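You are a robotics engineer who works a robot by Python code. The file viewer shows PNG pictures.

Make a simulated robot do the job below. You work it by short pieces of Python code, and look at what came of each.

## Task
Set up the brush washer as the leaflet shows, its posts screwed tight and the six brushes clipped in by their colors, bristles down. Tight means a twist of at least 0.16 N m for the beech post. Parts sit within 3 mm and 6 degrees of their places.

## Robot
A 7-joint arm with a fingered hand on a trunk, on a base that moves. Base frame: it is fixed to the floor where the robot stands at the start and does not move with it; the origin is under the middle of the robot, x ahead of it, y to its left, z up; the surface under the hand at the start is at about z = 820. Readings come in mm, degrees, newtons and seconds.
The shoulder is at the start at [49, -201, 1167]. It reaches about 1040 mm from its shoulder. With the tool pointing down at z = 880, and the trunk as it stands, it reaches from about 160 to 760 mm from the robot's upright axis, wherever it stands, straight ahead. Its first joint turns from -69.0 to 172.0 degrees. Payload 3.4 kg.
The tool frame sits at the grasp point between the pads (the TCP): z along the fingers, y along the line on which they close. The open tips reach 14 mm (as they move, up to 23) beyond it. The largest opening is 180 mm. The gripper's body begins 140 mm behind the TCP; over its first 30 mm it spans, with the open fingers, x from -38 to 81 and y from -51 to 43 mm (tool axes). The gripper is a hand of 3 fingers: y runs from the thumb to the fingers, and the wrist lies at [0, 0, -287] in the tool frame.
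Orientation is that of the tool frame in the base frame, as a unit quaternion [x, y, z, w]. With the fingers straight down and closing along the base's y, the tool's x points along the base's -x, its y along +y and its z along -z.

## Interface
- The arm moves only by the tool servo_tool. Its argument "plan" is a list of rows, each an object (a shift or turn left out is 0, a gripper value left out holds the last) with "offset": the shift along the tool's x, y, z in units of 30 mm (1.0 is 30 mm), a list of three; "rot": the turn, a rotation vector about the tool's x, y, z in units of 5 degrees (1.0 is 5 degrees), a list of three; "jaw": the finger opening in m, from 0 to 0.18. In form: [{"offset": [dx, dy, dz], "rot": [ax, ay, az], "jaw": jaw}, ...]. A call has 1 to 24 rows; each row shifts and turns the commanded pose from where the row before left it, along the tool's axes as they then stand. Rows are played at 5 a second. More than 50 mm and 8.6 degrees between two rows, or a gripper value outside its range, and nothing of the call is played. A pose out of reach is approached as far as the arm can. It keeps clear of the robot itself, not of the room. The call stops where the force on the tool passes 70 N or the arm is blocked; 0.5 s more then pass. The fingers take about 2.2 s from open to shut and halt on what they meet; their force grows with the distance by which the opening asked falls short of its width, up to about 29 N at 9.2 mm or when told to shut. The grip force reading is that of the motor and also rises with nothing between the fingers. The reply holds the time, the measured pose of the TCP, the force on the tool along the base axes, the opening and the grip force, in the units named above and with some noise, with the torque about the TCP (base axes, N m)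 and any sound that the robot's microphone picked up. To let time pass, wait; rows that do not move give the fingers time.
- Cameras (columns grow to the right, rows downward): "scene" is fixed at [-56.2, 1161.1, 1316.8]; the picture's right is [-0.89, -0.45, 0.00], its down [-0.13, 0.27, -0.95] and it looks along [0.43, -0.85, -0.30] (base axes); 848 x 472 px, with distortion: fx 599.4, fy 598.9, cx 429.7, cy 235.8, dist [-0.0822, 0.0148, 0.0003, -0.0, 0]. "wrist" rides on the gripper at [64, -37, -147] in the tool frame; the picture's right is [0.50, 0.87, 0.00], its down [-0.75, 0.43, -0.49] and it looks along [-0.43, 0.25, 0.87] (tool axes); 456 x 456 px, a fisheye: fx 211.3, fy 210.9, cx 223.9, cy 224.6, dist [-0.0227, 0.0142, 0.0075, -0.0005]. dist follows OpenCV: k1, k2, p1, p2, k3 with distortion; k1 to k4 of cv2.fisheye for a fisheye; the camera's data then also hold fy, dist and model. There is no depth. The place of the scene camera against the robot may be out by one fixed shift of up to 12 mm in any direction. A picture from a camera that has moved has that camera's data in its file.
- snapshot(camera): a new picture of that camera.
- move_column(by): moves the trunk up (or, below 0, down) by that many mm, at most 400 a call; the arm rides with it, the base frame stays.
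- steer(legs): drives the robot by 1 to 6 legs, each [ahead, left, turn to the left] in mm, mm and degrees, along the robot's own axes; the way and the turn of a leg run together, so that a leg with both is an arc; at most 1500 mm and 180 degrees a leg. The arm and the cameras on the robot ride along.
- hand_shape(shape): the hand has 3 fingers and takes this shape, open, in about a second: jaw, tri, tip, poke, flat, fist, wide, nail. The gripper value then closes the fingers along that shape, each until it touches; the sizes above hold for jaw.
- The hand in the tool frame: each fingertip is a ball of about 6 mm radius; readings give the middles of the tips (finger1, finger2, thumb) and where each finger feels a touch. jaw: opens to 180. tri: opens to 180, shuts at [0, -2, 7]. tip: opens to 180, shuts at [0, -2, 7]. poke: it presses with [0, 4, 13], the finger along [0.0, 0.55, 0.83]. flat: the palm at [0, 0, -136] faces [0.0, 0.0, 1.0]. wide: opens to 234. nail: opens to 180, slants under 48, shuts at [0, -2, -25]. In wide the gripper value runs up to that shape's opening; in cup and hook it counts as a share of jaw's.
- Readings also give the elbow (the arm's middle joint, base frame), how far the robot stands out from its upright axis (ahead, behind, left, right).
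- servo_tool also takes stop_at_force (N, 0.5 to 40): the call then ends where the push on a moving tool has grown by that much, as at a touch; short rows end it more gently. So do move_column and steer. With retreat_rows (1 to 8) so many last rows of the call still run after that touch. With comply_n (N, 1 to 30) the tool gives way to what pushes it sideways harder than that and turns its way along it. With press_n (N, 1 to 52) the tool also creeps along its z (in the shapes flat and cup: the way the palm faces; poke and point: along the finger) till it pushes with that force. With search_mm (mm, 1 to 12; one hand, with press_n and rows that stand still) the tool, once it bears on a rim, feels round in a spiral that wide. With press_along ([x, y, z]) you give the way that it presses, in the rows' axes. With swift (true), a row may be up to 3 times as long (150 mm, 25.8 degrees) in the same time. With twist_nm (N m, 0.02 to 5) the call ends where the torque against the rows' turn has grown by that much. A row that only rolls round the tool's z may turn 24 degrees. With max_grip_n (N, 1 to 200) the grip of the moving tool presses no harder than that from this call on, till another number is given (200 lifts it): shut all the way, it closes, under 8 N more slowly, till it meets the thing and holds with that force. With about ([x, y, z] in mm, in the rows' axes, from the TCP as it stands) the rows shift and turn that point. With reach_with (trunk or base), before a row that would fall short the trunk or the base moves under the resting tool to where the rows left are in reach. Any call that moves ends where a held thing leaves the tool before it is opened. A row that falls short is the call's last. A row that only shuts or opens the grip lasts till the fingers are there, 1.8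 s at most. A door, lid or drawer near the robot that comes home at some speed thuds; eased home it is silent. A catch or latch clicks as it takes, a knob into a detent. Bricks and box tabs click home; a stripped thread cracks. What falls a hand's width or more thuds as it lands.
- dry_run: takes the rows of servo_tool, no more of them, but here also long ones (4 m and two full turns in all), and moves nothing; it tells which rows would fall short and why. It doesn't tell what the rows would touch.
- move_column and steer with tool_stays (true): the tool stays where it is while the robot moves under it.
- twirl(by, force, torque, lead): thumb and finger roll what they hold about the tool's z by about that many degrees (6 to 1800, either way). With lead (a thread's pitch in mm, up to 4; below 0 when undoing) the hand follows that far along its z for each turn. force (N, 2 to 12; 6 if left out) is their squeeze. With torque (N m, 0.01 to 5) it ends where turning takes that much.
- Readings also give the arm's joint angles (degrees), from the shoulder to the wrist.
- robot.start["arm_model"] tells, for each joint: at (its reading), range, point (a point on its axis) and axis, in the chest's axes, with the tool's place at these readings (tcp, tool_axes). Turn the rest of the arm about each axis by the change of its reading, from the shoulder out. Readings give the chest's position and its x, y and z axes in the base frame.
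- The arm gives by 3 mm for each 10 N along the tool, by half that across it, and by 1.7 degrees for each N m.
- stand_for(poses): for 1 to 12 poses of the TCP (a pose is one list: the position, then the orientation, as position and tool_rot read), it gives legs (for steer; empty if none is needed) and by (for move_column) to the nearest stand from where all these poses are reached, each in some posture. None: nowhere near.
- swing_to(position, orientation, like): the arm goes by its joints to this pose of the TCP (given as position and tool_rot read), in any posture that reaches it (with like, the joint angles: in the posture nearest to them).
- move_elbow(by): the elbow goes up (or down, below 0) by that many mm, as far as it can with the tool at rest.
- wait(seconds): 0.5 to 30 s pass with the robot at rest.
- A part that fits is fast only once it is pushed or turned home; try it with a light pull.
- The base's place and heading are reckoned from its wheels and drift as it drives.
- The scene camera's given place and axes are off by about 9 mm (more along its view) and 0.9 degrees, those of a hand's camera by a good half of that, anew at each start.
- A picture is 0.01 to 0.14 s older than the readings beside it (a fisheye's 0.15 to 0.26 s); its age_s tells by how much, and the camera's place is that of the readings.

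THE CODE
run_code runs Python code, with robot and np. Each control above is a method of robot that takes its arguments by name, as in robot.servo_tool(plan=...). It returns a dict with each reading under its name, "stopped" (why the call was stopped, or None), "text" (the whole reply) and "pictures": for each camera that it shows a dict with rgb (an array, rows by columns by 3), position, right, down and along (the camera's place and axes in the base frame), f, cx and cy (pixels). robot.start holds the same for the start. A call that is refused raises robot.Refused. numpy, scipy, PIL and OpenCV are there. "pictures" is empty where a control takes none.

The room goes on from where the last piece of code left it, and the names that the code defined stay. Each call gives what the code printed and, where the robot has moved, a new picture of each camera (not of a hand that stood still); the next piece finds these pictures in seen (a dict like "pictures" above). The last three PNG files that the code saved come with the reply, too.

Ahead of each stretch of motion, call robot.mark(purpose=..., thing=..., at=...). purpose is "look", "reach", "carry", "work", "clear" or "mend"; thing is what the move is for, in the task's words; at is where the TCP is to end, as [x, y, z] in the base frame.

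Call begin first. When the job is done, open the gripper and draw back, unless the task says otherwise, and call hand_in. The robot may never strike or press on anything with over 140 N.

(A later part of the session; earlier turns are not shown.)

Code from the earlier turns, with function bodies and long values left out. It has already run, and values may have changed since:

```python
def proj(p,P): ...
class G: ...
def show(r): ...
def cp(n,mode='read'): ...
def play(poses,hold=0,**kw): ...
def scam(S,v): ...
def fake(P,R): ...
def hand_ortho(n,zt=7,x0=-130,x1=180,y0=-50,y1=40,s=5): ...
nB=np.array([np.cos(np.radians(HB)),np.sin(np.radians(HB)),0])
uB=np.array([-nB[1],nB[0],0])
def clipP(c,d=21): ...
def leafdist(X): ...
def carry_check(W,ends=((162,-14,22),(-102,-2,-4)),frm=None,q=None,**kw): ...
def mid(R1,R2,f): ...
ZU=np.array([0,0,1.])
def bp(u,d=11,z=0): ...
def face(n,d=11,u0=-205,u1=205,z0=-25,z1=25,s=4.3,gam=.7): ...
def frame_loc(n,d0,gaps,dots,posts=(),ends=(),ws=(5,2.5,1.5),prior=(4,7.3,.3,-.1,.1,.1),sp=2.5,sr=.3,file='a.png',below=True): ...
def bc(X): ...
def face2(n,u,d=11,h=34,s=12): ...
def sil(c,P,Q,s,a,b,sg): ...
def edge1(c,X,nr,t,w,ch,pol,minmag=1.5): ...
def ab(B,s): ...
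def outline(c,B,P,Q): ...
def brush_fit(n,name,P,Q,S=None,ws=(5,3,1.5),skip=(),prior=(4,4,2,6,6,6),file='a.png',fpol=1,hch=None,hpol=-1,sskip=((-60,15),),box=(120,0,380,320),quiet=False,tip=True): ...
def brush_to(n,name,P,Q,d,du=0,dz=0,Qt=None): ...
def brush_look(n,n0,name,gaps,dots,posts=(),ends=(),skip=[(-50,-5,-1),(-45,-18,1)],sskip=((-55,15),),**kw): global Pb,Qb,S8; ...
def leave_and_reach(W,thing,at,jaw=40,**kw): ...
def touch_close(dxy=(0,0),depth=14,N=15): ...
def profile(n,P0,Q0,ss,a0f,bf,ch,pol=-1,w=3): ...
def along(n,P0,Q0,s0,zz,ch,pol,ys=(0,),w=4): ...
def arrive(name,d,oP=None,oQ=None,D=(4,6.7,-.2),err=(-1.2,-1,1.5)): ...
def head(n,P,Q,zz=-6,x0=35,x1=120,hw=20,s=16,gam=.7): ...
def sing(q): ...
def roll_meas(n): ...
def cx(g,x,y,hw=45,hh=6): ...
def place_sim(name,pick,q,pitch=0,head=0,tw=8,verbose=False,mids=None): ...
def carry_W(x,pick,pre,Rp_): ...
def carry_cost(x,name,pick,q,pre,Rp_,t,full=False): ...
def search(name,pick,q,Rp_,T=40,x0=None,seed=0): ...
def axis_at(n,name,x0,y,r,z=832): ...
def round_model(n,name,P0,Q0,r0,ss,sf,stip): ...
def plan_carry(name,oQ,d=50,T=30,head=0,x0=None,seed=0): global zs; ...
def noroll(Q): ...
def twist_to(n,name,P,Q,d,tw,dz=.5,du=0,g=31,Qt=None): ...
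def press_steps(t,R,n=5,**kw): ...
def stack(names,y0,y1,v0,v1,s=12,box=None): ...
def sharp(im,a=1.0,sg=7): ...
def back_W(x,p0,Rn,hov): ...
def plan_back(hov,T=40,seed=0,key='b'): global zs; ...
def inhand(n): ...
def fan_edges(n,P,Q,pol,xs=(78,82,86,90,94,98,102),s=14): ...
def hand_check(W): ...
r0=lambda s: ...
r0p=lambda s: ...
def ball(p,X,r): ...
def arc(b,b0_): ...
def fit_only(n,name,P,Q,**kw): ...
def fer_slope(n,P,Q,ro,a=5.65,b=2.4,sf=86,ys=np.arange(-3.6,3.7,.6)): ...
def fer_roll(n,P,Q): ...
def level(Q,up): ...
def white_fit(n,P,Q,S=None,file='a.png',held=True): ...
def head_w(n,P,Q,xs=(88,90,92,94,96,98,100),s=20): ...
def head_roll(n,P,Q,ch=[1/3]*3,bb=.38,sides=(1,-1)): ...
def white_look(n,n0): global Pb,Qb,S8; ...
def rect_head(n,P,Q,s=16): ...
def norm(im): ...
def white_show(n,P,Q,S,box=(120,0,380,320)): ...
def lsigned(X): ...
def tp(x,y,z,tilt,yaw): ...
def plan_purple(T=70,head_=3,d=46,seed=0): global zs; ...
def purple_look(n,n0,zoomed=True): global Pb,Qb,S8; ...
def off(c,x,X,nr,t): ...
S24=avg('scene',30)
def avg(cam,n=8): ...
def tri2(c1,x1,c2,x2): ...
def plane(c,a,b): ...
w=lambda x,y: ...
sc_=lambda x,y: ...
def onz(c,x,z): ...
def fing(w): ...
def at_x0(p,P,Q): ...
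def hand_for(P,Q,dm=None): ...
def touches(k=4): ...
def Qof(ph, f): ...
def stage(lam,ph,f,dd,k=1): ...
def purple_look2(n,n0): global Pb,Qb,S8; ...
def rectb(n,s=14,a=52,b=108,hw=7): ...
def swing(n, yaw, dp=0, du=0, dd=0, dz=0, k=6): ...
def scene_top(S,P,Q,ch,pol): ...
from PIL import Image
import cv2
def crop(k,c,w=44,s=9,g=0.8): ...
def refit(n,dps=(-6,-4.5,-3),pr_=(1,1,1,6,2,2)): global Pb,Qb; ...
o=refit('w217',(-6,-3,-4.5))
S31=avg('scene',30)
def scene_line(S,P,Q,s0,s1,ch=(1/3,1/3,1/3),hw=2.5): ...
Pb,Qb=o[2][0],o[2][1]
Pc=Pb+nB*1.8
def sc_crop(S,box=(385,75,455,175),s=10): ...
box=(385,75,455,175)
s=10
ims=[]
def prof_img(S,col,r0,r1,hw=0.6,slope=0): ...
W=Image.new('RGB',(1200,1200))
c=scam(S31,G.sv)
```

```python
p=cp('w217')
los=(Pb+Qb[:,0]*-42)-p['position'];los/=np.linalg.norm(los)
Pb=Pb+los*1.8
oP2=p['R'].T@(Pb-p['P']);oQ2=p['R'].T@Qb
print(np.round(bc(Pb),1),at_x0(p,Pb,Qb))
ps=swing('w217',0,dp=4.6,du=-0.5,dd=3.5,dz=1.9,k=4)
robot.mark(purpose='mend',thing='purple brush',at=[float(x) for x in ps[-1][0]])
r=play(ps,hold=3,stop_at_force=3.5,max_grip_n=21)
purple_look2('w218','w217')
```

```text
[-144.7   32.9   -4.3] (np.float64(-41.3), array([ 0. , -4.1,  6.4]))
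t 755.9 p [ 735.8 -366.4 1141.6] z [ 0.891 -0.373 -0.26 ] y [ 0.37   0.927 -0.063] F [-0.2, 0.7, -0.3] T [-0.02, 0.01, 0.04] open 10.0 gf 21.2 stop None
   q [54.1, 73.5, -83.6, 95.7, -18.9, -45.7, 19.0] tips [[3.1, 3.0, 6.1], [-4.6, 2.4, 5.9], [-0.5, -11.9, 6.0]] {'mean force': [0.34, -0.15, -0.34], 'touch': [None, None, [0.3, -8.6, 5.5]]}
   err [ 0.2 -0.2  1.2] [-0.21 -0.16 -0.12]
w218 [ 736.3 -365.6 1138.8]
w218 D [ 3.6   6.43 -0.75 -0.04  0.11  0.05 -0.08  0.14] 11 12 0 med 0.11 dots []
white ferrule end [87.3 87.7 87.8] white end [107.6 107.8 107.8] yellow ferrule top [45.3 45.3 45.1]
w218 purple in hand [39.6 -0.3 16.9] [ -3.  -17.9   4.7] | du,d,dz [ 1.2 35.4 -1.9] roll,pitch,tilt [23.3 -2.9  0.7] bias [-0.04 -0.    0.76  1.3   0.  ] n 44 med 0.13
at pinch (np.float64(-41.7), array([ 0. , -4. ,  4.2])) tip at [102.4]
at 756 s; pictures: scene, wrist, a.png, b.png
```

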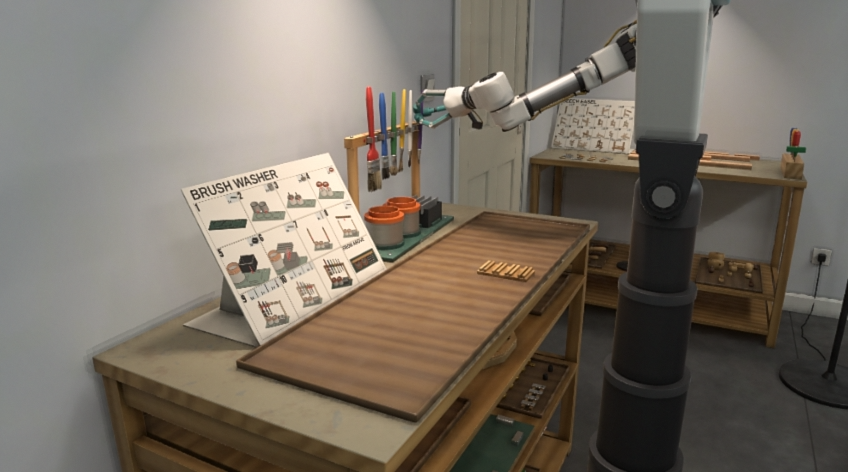

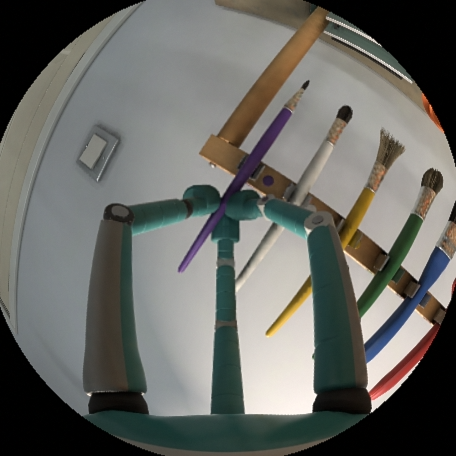

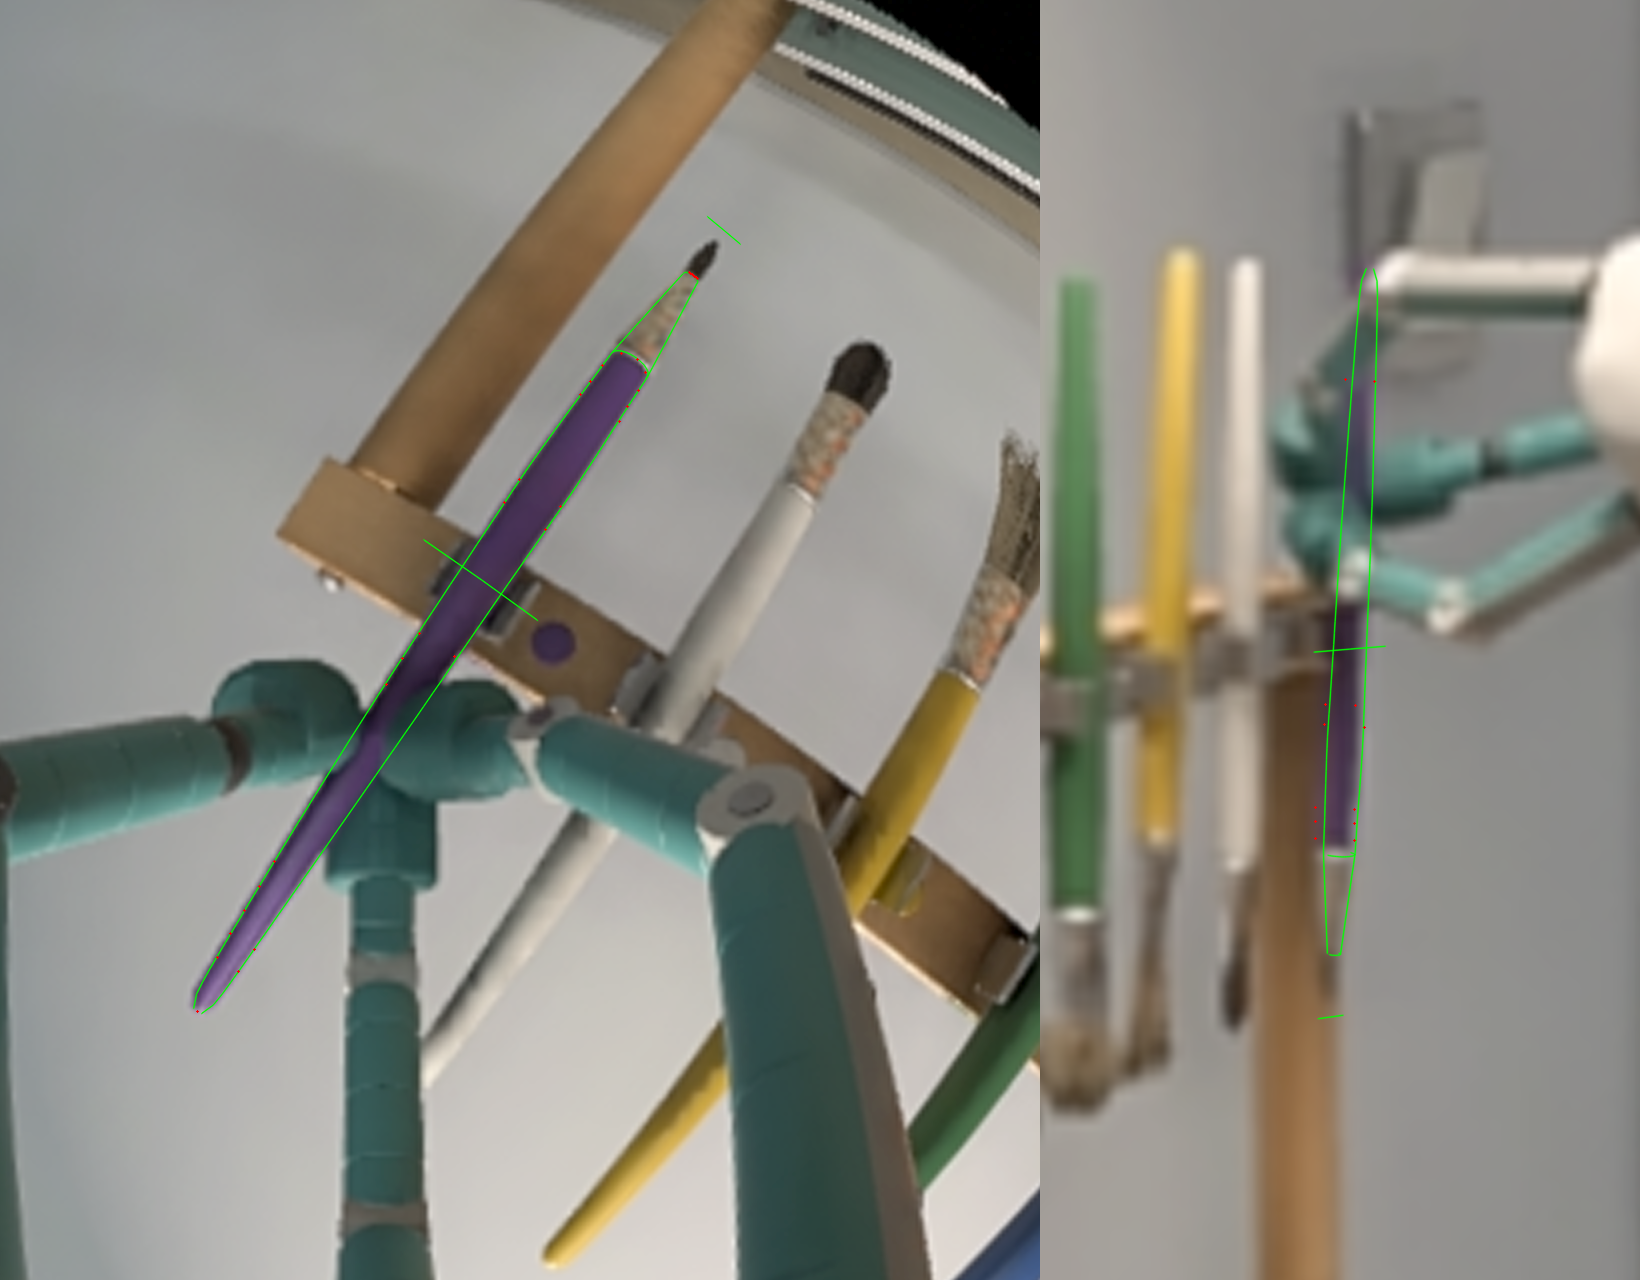

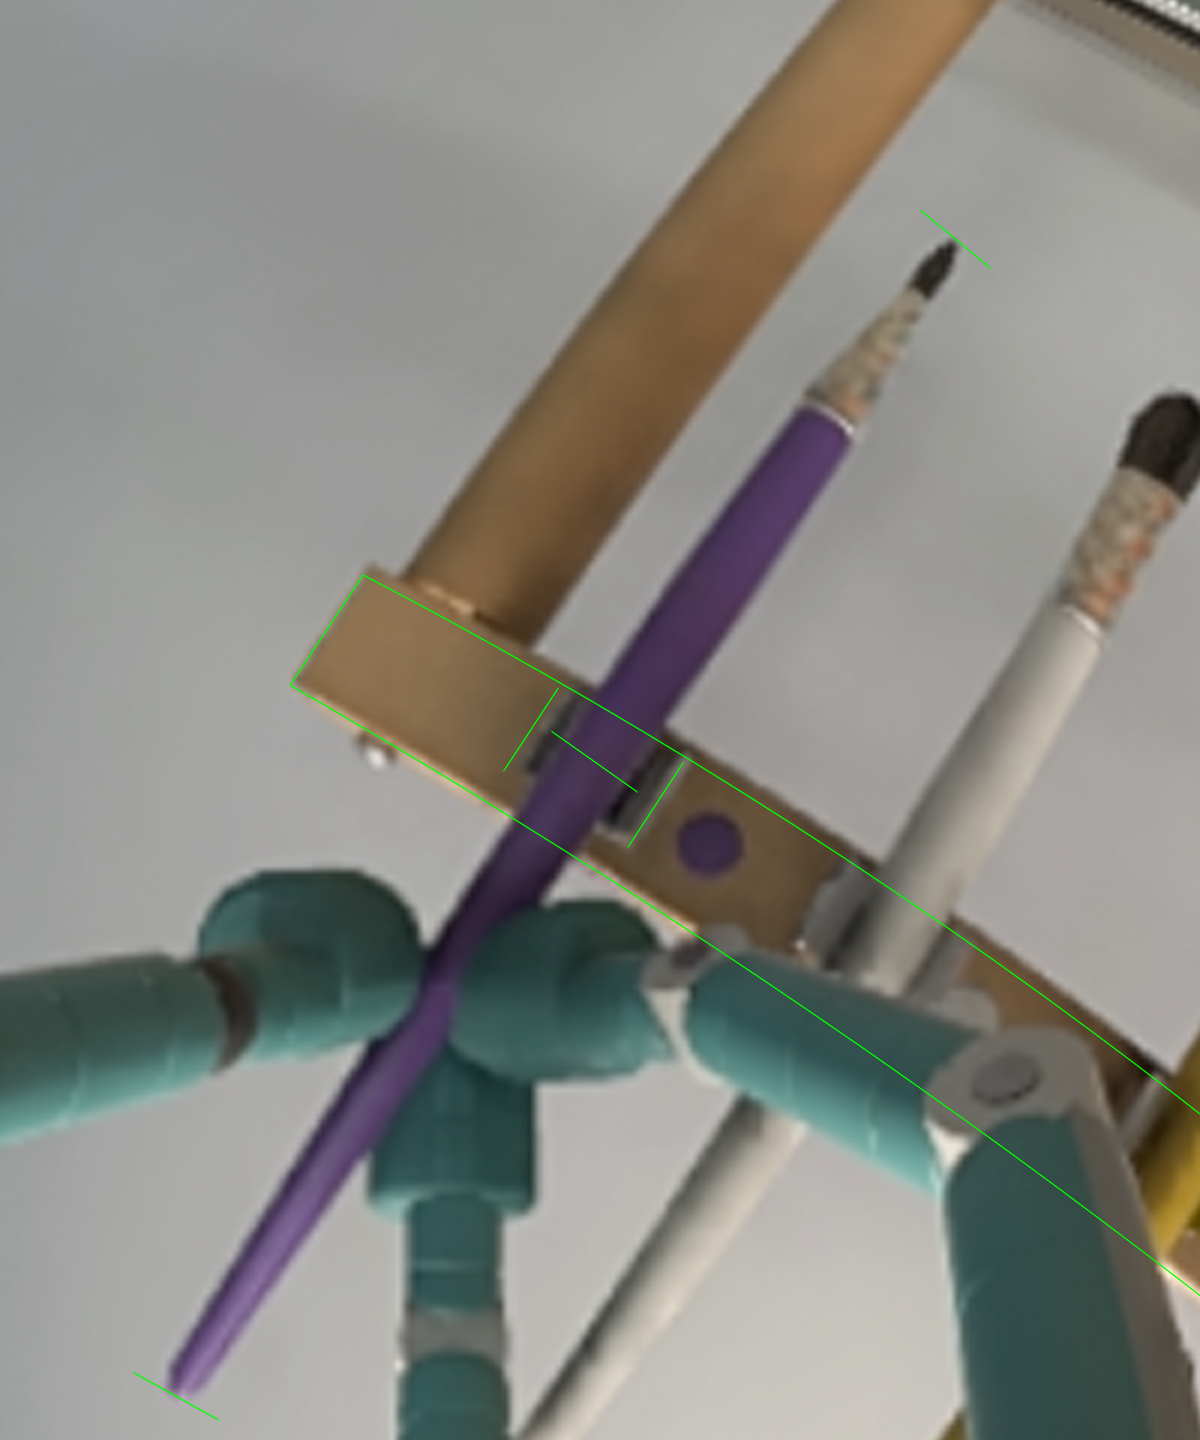

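```python
oP2,oQ2=G.oP.copy(),G.oQ.copy()
r=robot.wait(seconds=1);G.last=r;show(r)
purple_look2('w219','w218')
S32=avg('scene',30)
p=cp('w219');los=(Pb+Qb[:,0]*-42)-p['position'];los/=np.linalg.norm(los)
for S_,P_,Q_ in ((S31,Pc,o[2][1]),(S32,Pb+nB*1.5,Qb)):
    s_,f=scene_line(S_,P_,Q_,45,75);w_=np.clip(f-(f.max()-45),0,None);sg=(s_*w_).sum()/w_.sum()
    print('glint',round(sg,2),np.round(bc(P_+Q_[:,0]*sg),1))
```

```text
t 756.9 p [ 735.8 -366.2 1141.5] z [ 0.891 -0.373 -0.26 ] y [ 0.37   0.927 -0.063] F [0.6, 0.2, 0.4] T [0.03, 0.03, -0.06] open 10.0 gf 20.6 stop None
   q [54.1, 73.5, -83.6, 95.7, -18.9, -45.7, 19.0] tips [[3.1, 3.0, 6.1], [-4.6, 2.4, 5.9], [-0.5, -11.9, 6.0]] {'mean force': [-0.17, -0.02, -0.18], 'touch': [None, None, [-0.3, -8.6, 6.2]]}
w219 [ 736.3 -365.5 1138.7]
w219 D [ 3.58  6.59 -0.72 -0.04  0.12  0.06 -0.15  0.17] 11 12 0 med 0.11 dots []
white ferrule end [87.5 87.8 87.8] white end [106.9 107.8 107.8] yellow ferrule top [45.5 45.6 45.6]
w219 purple in hand [39.7 -0.3 17. ] [ -3.1 -18.    4.6] | du,d,dz [ 1.6 35.3 -2.1] roll,pitch,tilt [23.2 -3.   0.6] bias [-0.05  0.    0.66  1.25  0.  ] n 44 med 0.13
at pinch (np.float64(-41.9), array([ 0. , -4. ,  4.2])) tip at [102.4]
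glint 60.68 [-144.4   27.7  -65.1]
glint 62.34 [-143.7   30.6  -64.3]
at 757 s; pictures: scene, wrist, a.png, b.png
```

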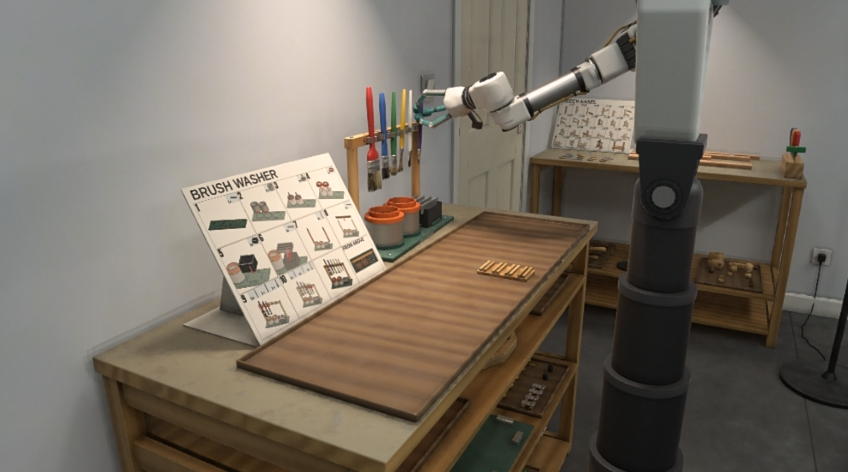

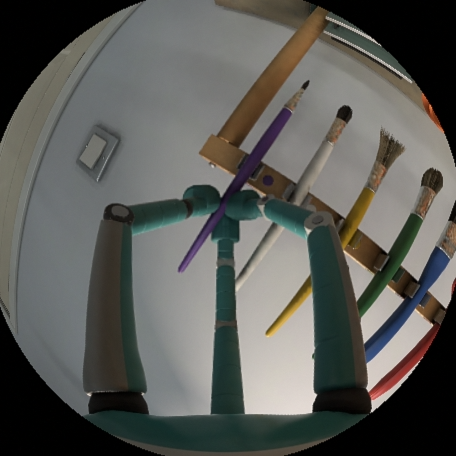

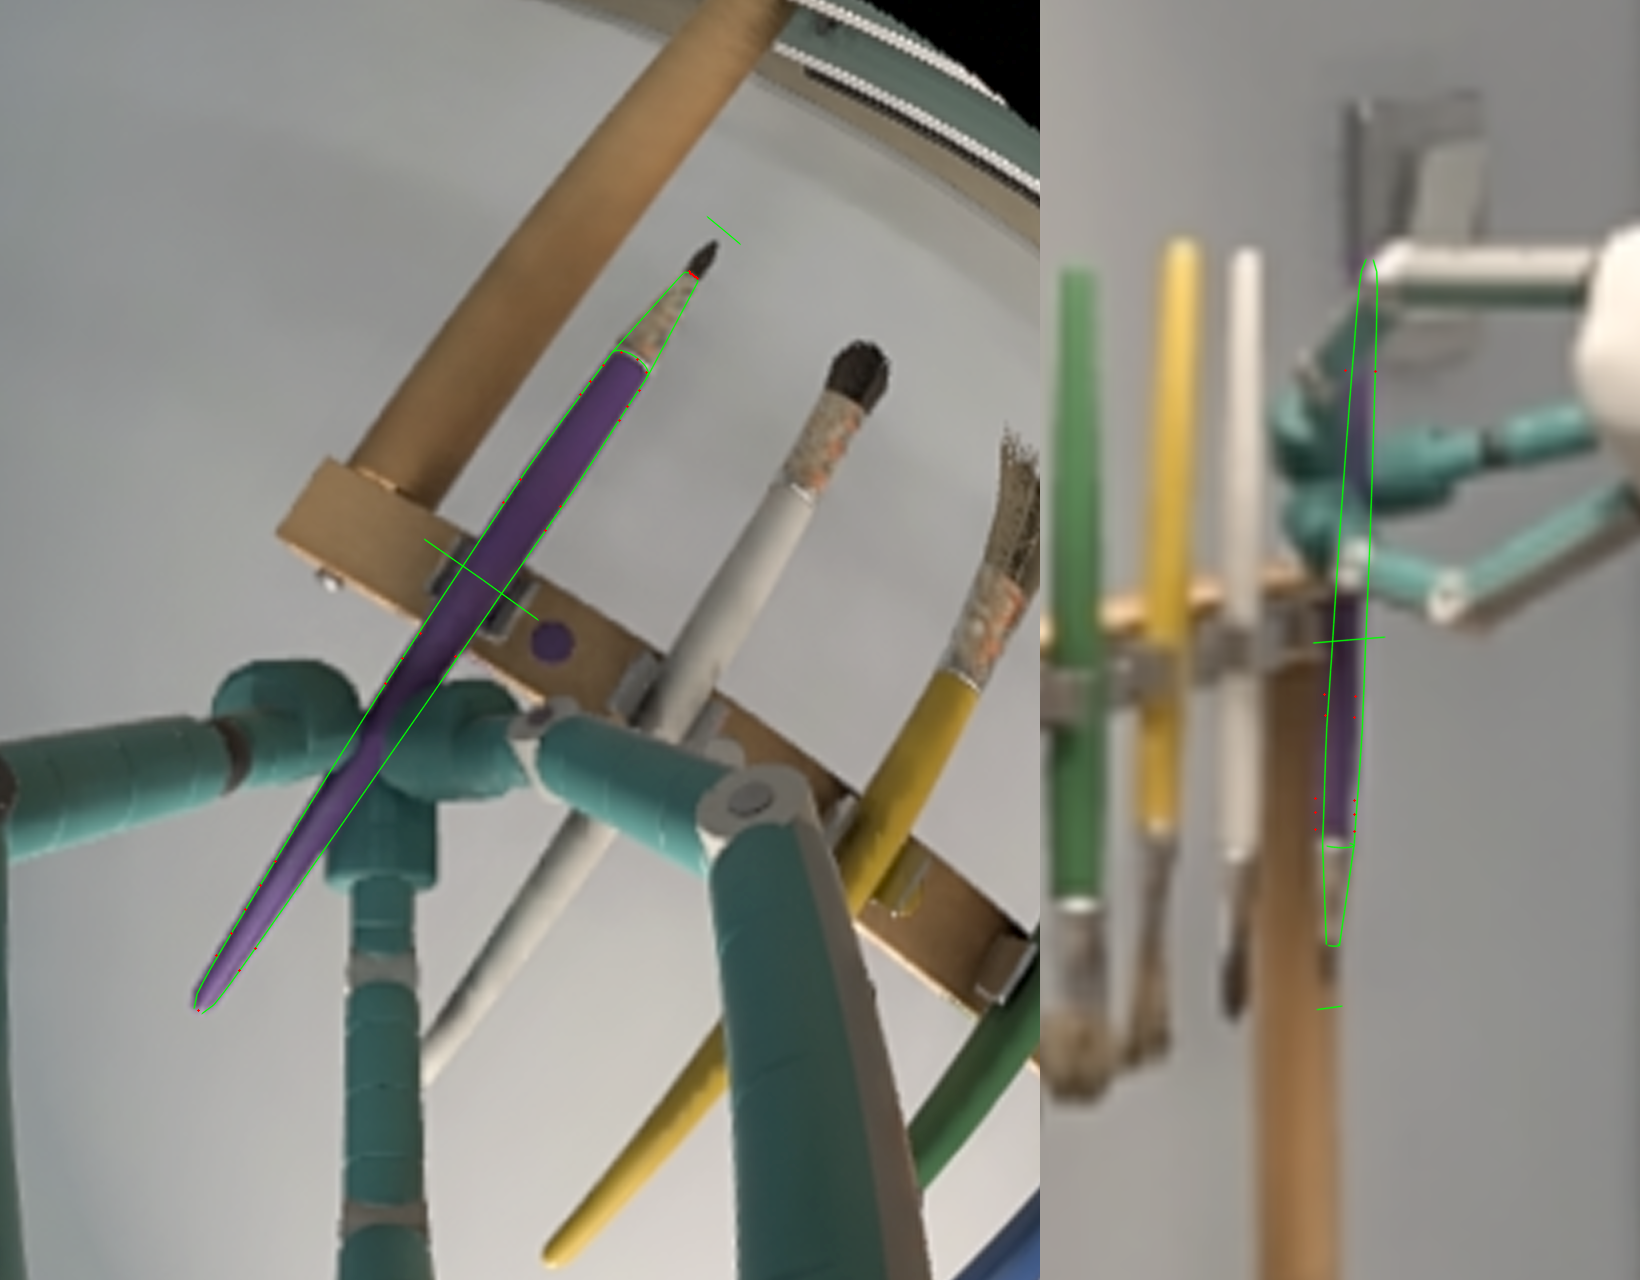

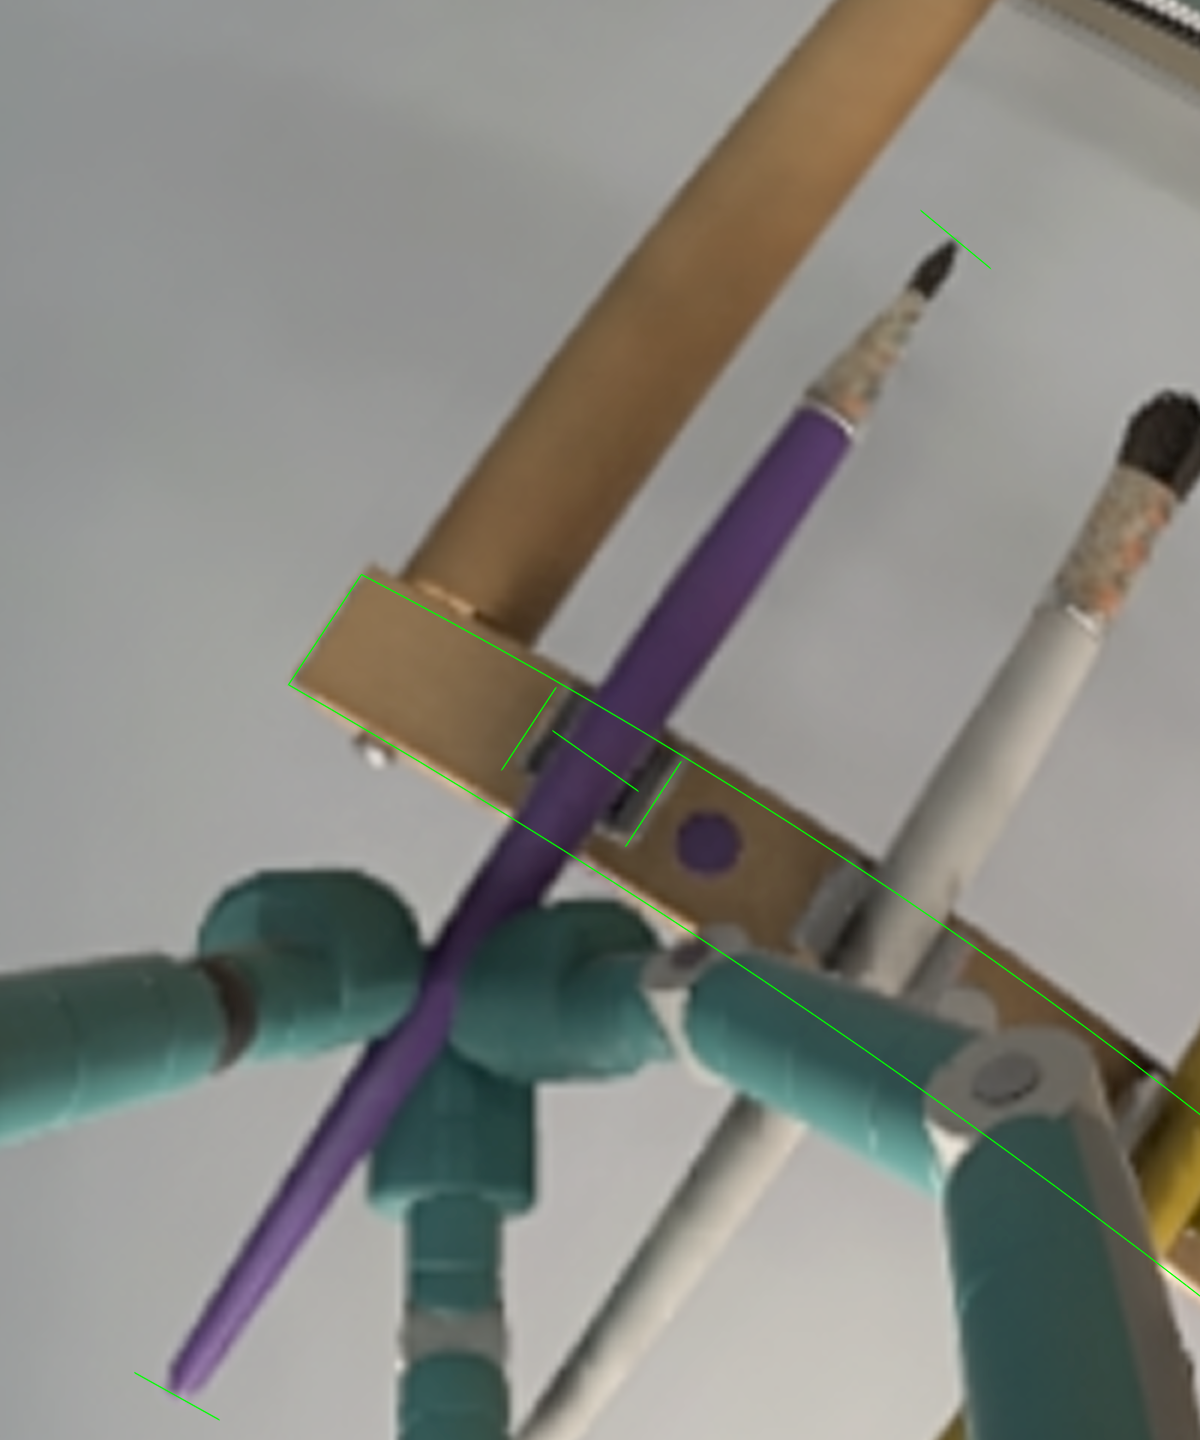

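```python
oP2,oQ2=G.oP.copy(),G.oQ.copy()
ps=swing('w219',0,dp=1.0,du=-0.3,dd=-2.4,dz=0.0,k=2)
robot.mark(purpose='work',thing='purple brush',at=[float(x) for x in ps[-1][0]+nB*11])
r=play(ps,hold=1,stop_at_force=3.5)
purple_look2('w220','w219')
```

```text
t 757.9 p [ 738.7 -365.5 1141.7] z [ 0.886 -0.37  -0.28 ] y [ 0.366  0.928 -0.069] F [0.1, -0.8, -0.3] T [-0.01, -0.02, 0.01] open 10.0 gf 21.0 stop None
   q [54.9, 73.2, -83.7, 95.7, -16.6, -45.5, 16.8] tips [[3.1, 3.0, 6.1], [-4.6, 2.4, 5.9], [-0.5, -11.9, 6.0]] {'touch': [None, None, [-0.3, -9.4, 5.9]]}
   err [-0.1  0.7  1.2] [-0.05  0.07  0.04]
w220 [ 739.9 -366.1 1139.3]
w220 D [ 3.42  6.39 -0.83  0.06  0.08  0.05 -0.18  0.15] 11 12 0 med 0.17 dots []
white ferrule end [88.2 88.5 88.6] white end [108.7 108.8 109.1] yellow ferrule top [45.2 45.7 45.8]
w220 purple in hand [39.4 -0.3 17.1] [ -3.2 -17.7   4.6] | du,d,dz [ 1.4 32.9 -1.6] roll,pitch,tilt [23.  -1.5  0.8] bias [-0.03  0.   -0.34  1.76  0.  ] n 45 med 0.08
at pinch (np.float64(-41.5), array([ 0. , -4. ,  4.6])) tip at [102.4]
at 758 s; pictures: scene, wrist, a.png, b.png
```

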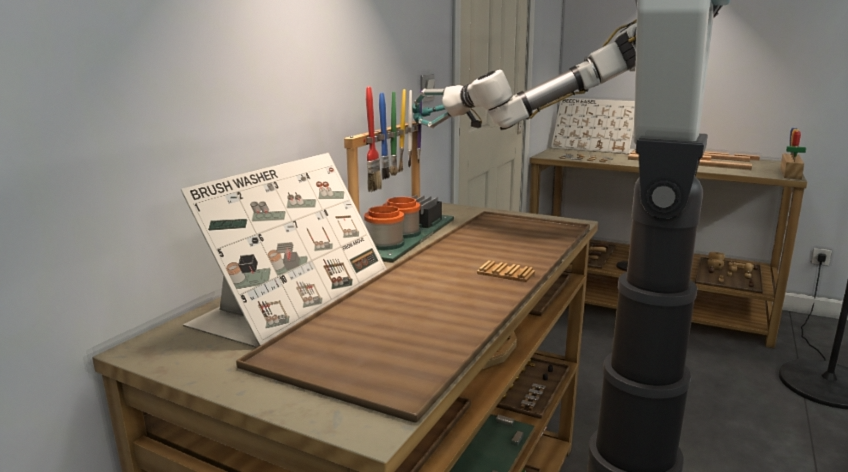

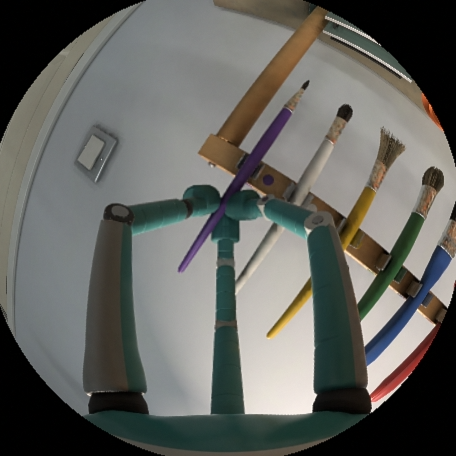

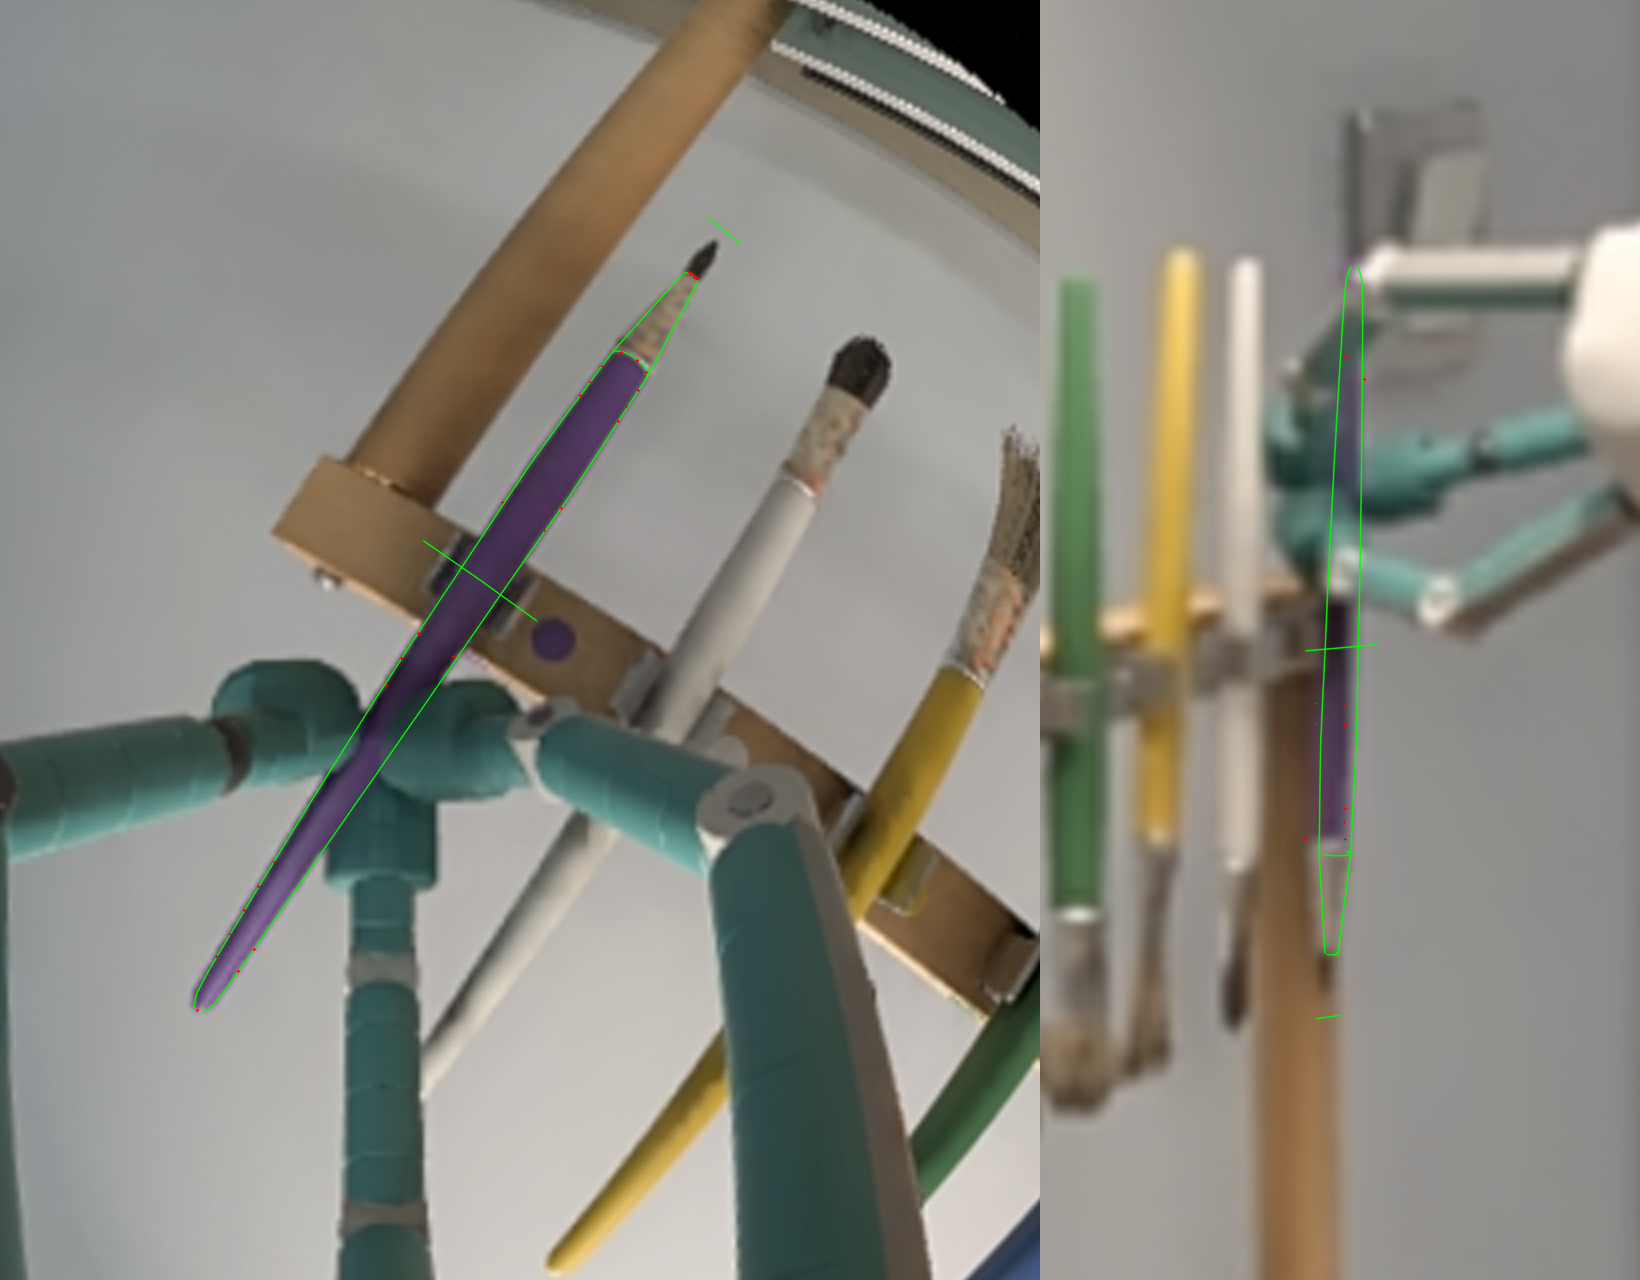

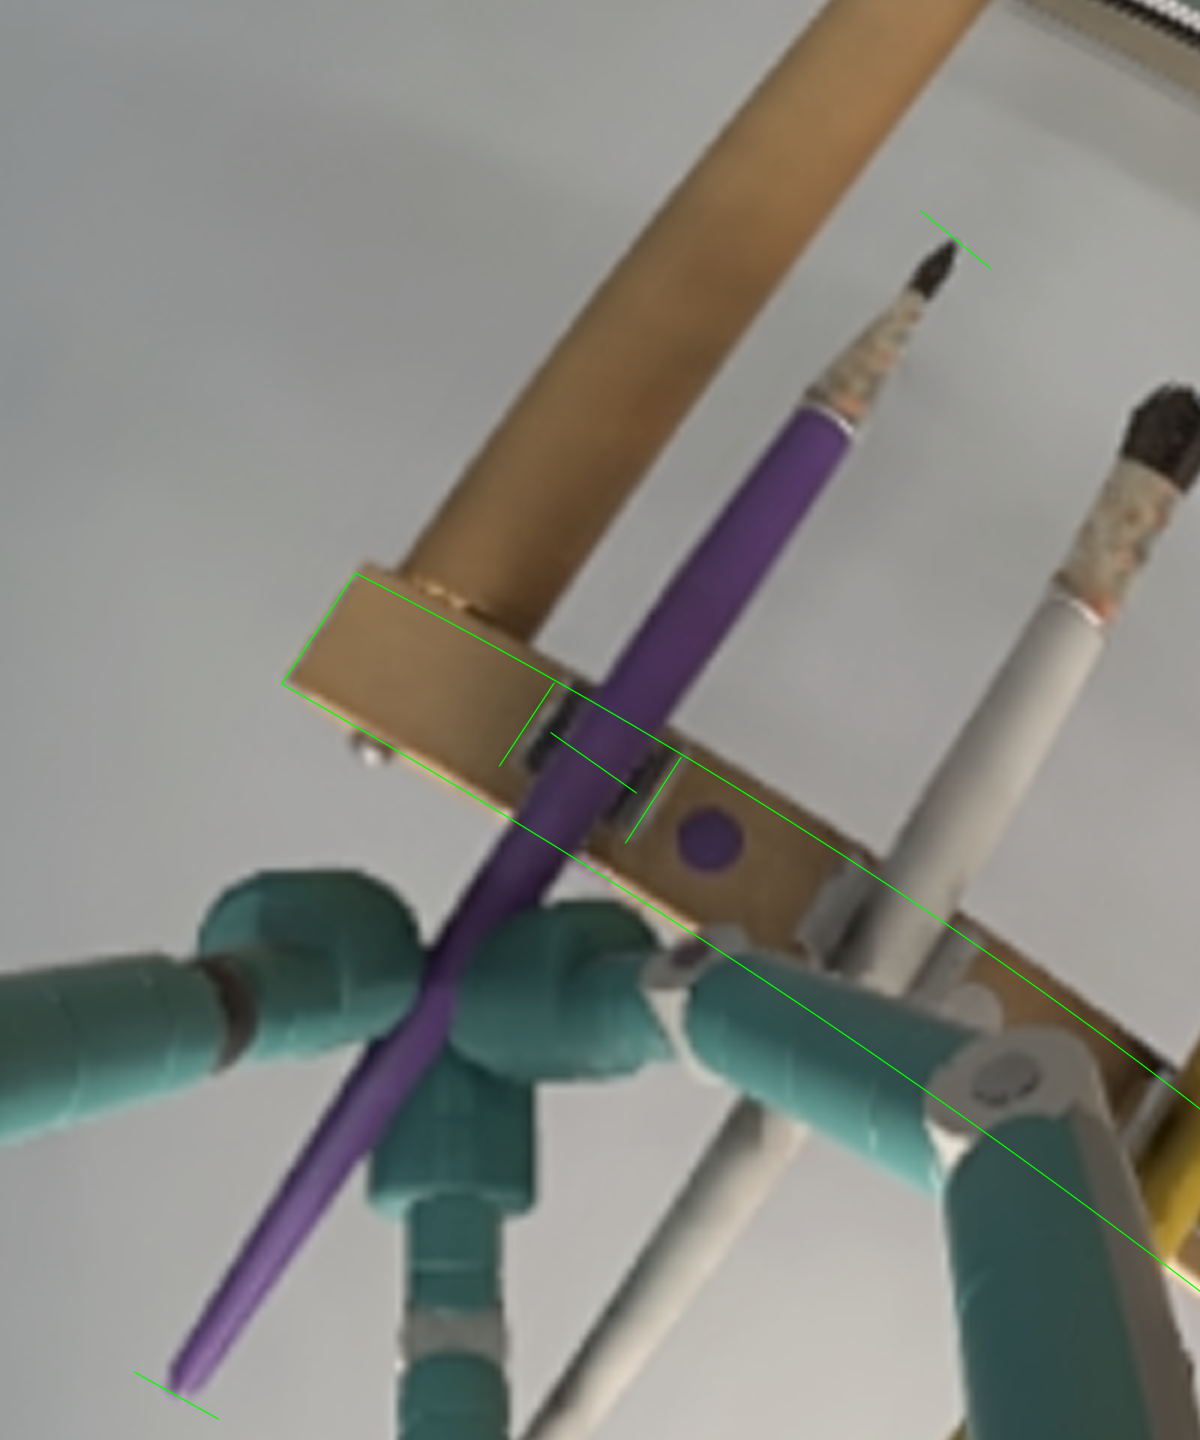

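```python
oP2,oQ2=G.oP.copy(),G.oQ.copy()
t0,R0_=G.cmd
ps=[(t0-ZU*0.9-uB*0.3+nB*0.3,R0_,None)]
r=play(ps,hold=2,stop_at_force=3.5)
purple_look2('w221','w220')
S33=avg('scene',30)
W=Image.new('RGB',(1800,1200))
for i,S_ in enumerate((S24,S31,S33)):
    for j,bx in enumerate(((405,82,429,106),(403,147,427,171))):
        a=np.array(sc_crop(S_,bx,25)).astype(float);a=np.clip((a-30)*1.6,0,255).astype(np.uint8)
        for k in range(0,600,50): a[k,:12]=(255,0,0)
        W.paste(Image.fromarray(a),(600*i,600*j))
W.save('a.png')
```

```text
t 758.6 p [ 739.1 -366.3 1141. ] z [ 0.886 -0.37  -0.279] y [ 0.366  0.928 -0.069] F [-0.4, 0.4, -0.5] T [0.02, 0.01, 0.0] open 10.0 gf 20.8 stop None
   q [54.9, 73.1, -83.7, 95.4, -16.7, -45.4, 16.8] tips [[3.1, 3.0, 6.1], [-4.6, 2.4, 5.9], [-0.5, -11.9, 6.0]] {'mean force': [-0.08, -0.11, -0.55], 'touch': [None, None, [-0.1, -8.5, 5.9]]}
   err [0.  0.2 1.4] [-0.06  0.    0.02]
w221 [ 740.2 -366.4 1138.9]
w221 D [ 3.59  6.66 -0.99  0.01  0.1   0.06 -0.07  0.09] 11 12 0 med 0.11 dots []
white ferrule end [87.6 87.9 88.1] white end [107.4 108.1 108.3] yellow ferrule top [45.1 45.  45.2]
w221 purple in hand [39.1 -0.4 17.2] [ -4.2 -17.5   4.4] | du,d,dz [ 0.9 32.3 -2.1] roll,pitch,tilt [22.  -1.3  0.7] bias [ 0.01 -0.   -0.34  1.63  0.  ] n 44 med 0.08
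at pinch (np.float64(-41.1), array([ 0. , -3.9,  4.9])) tip at [102.2]
at 759 s; pictures: scene, wrist, b.png, a.png
```

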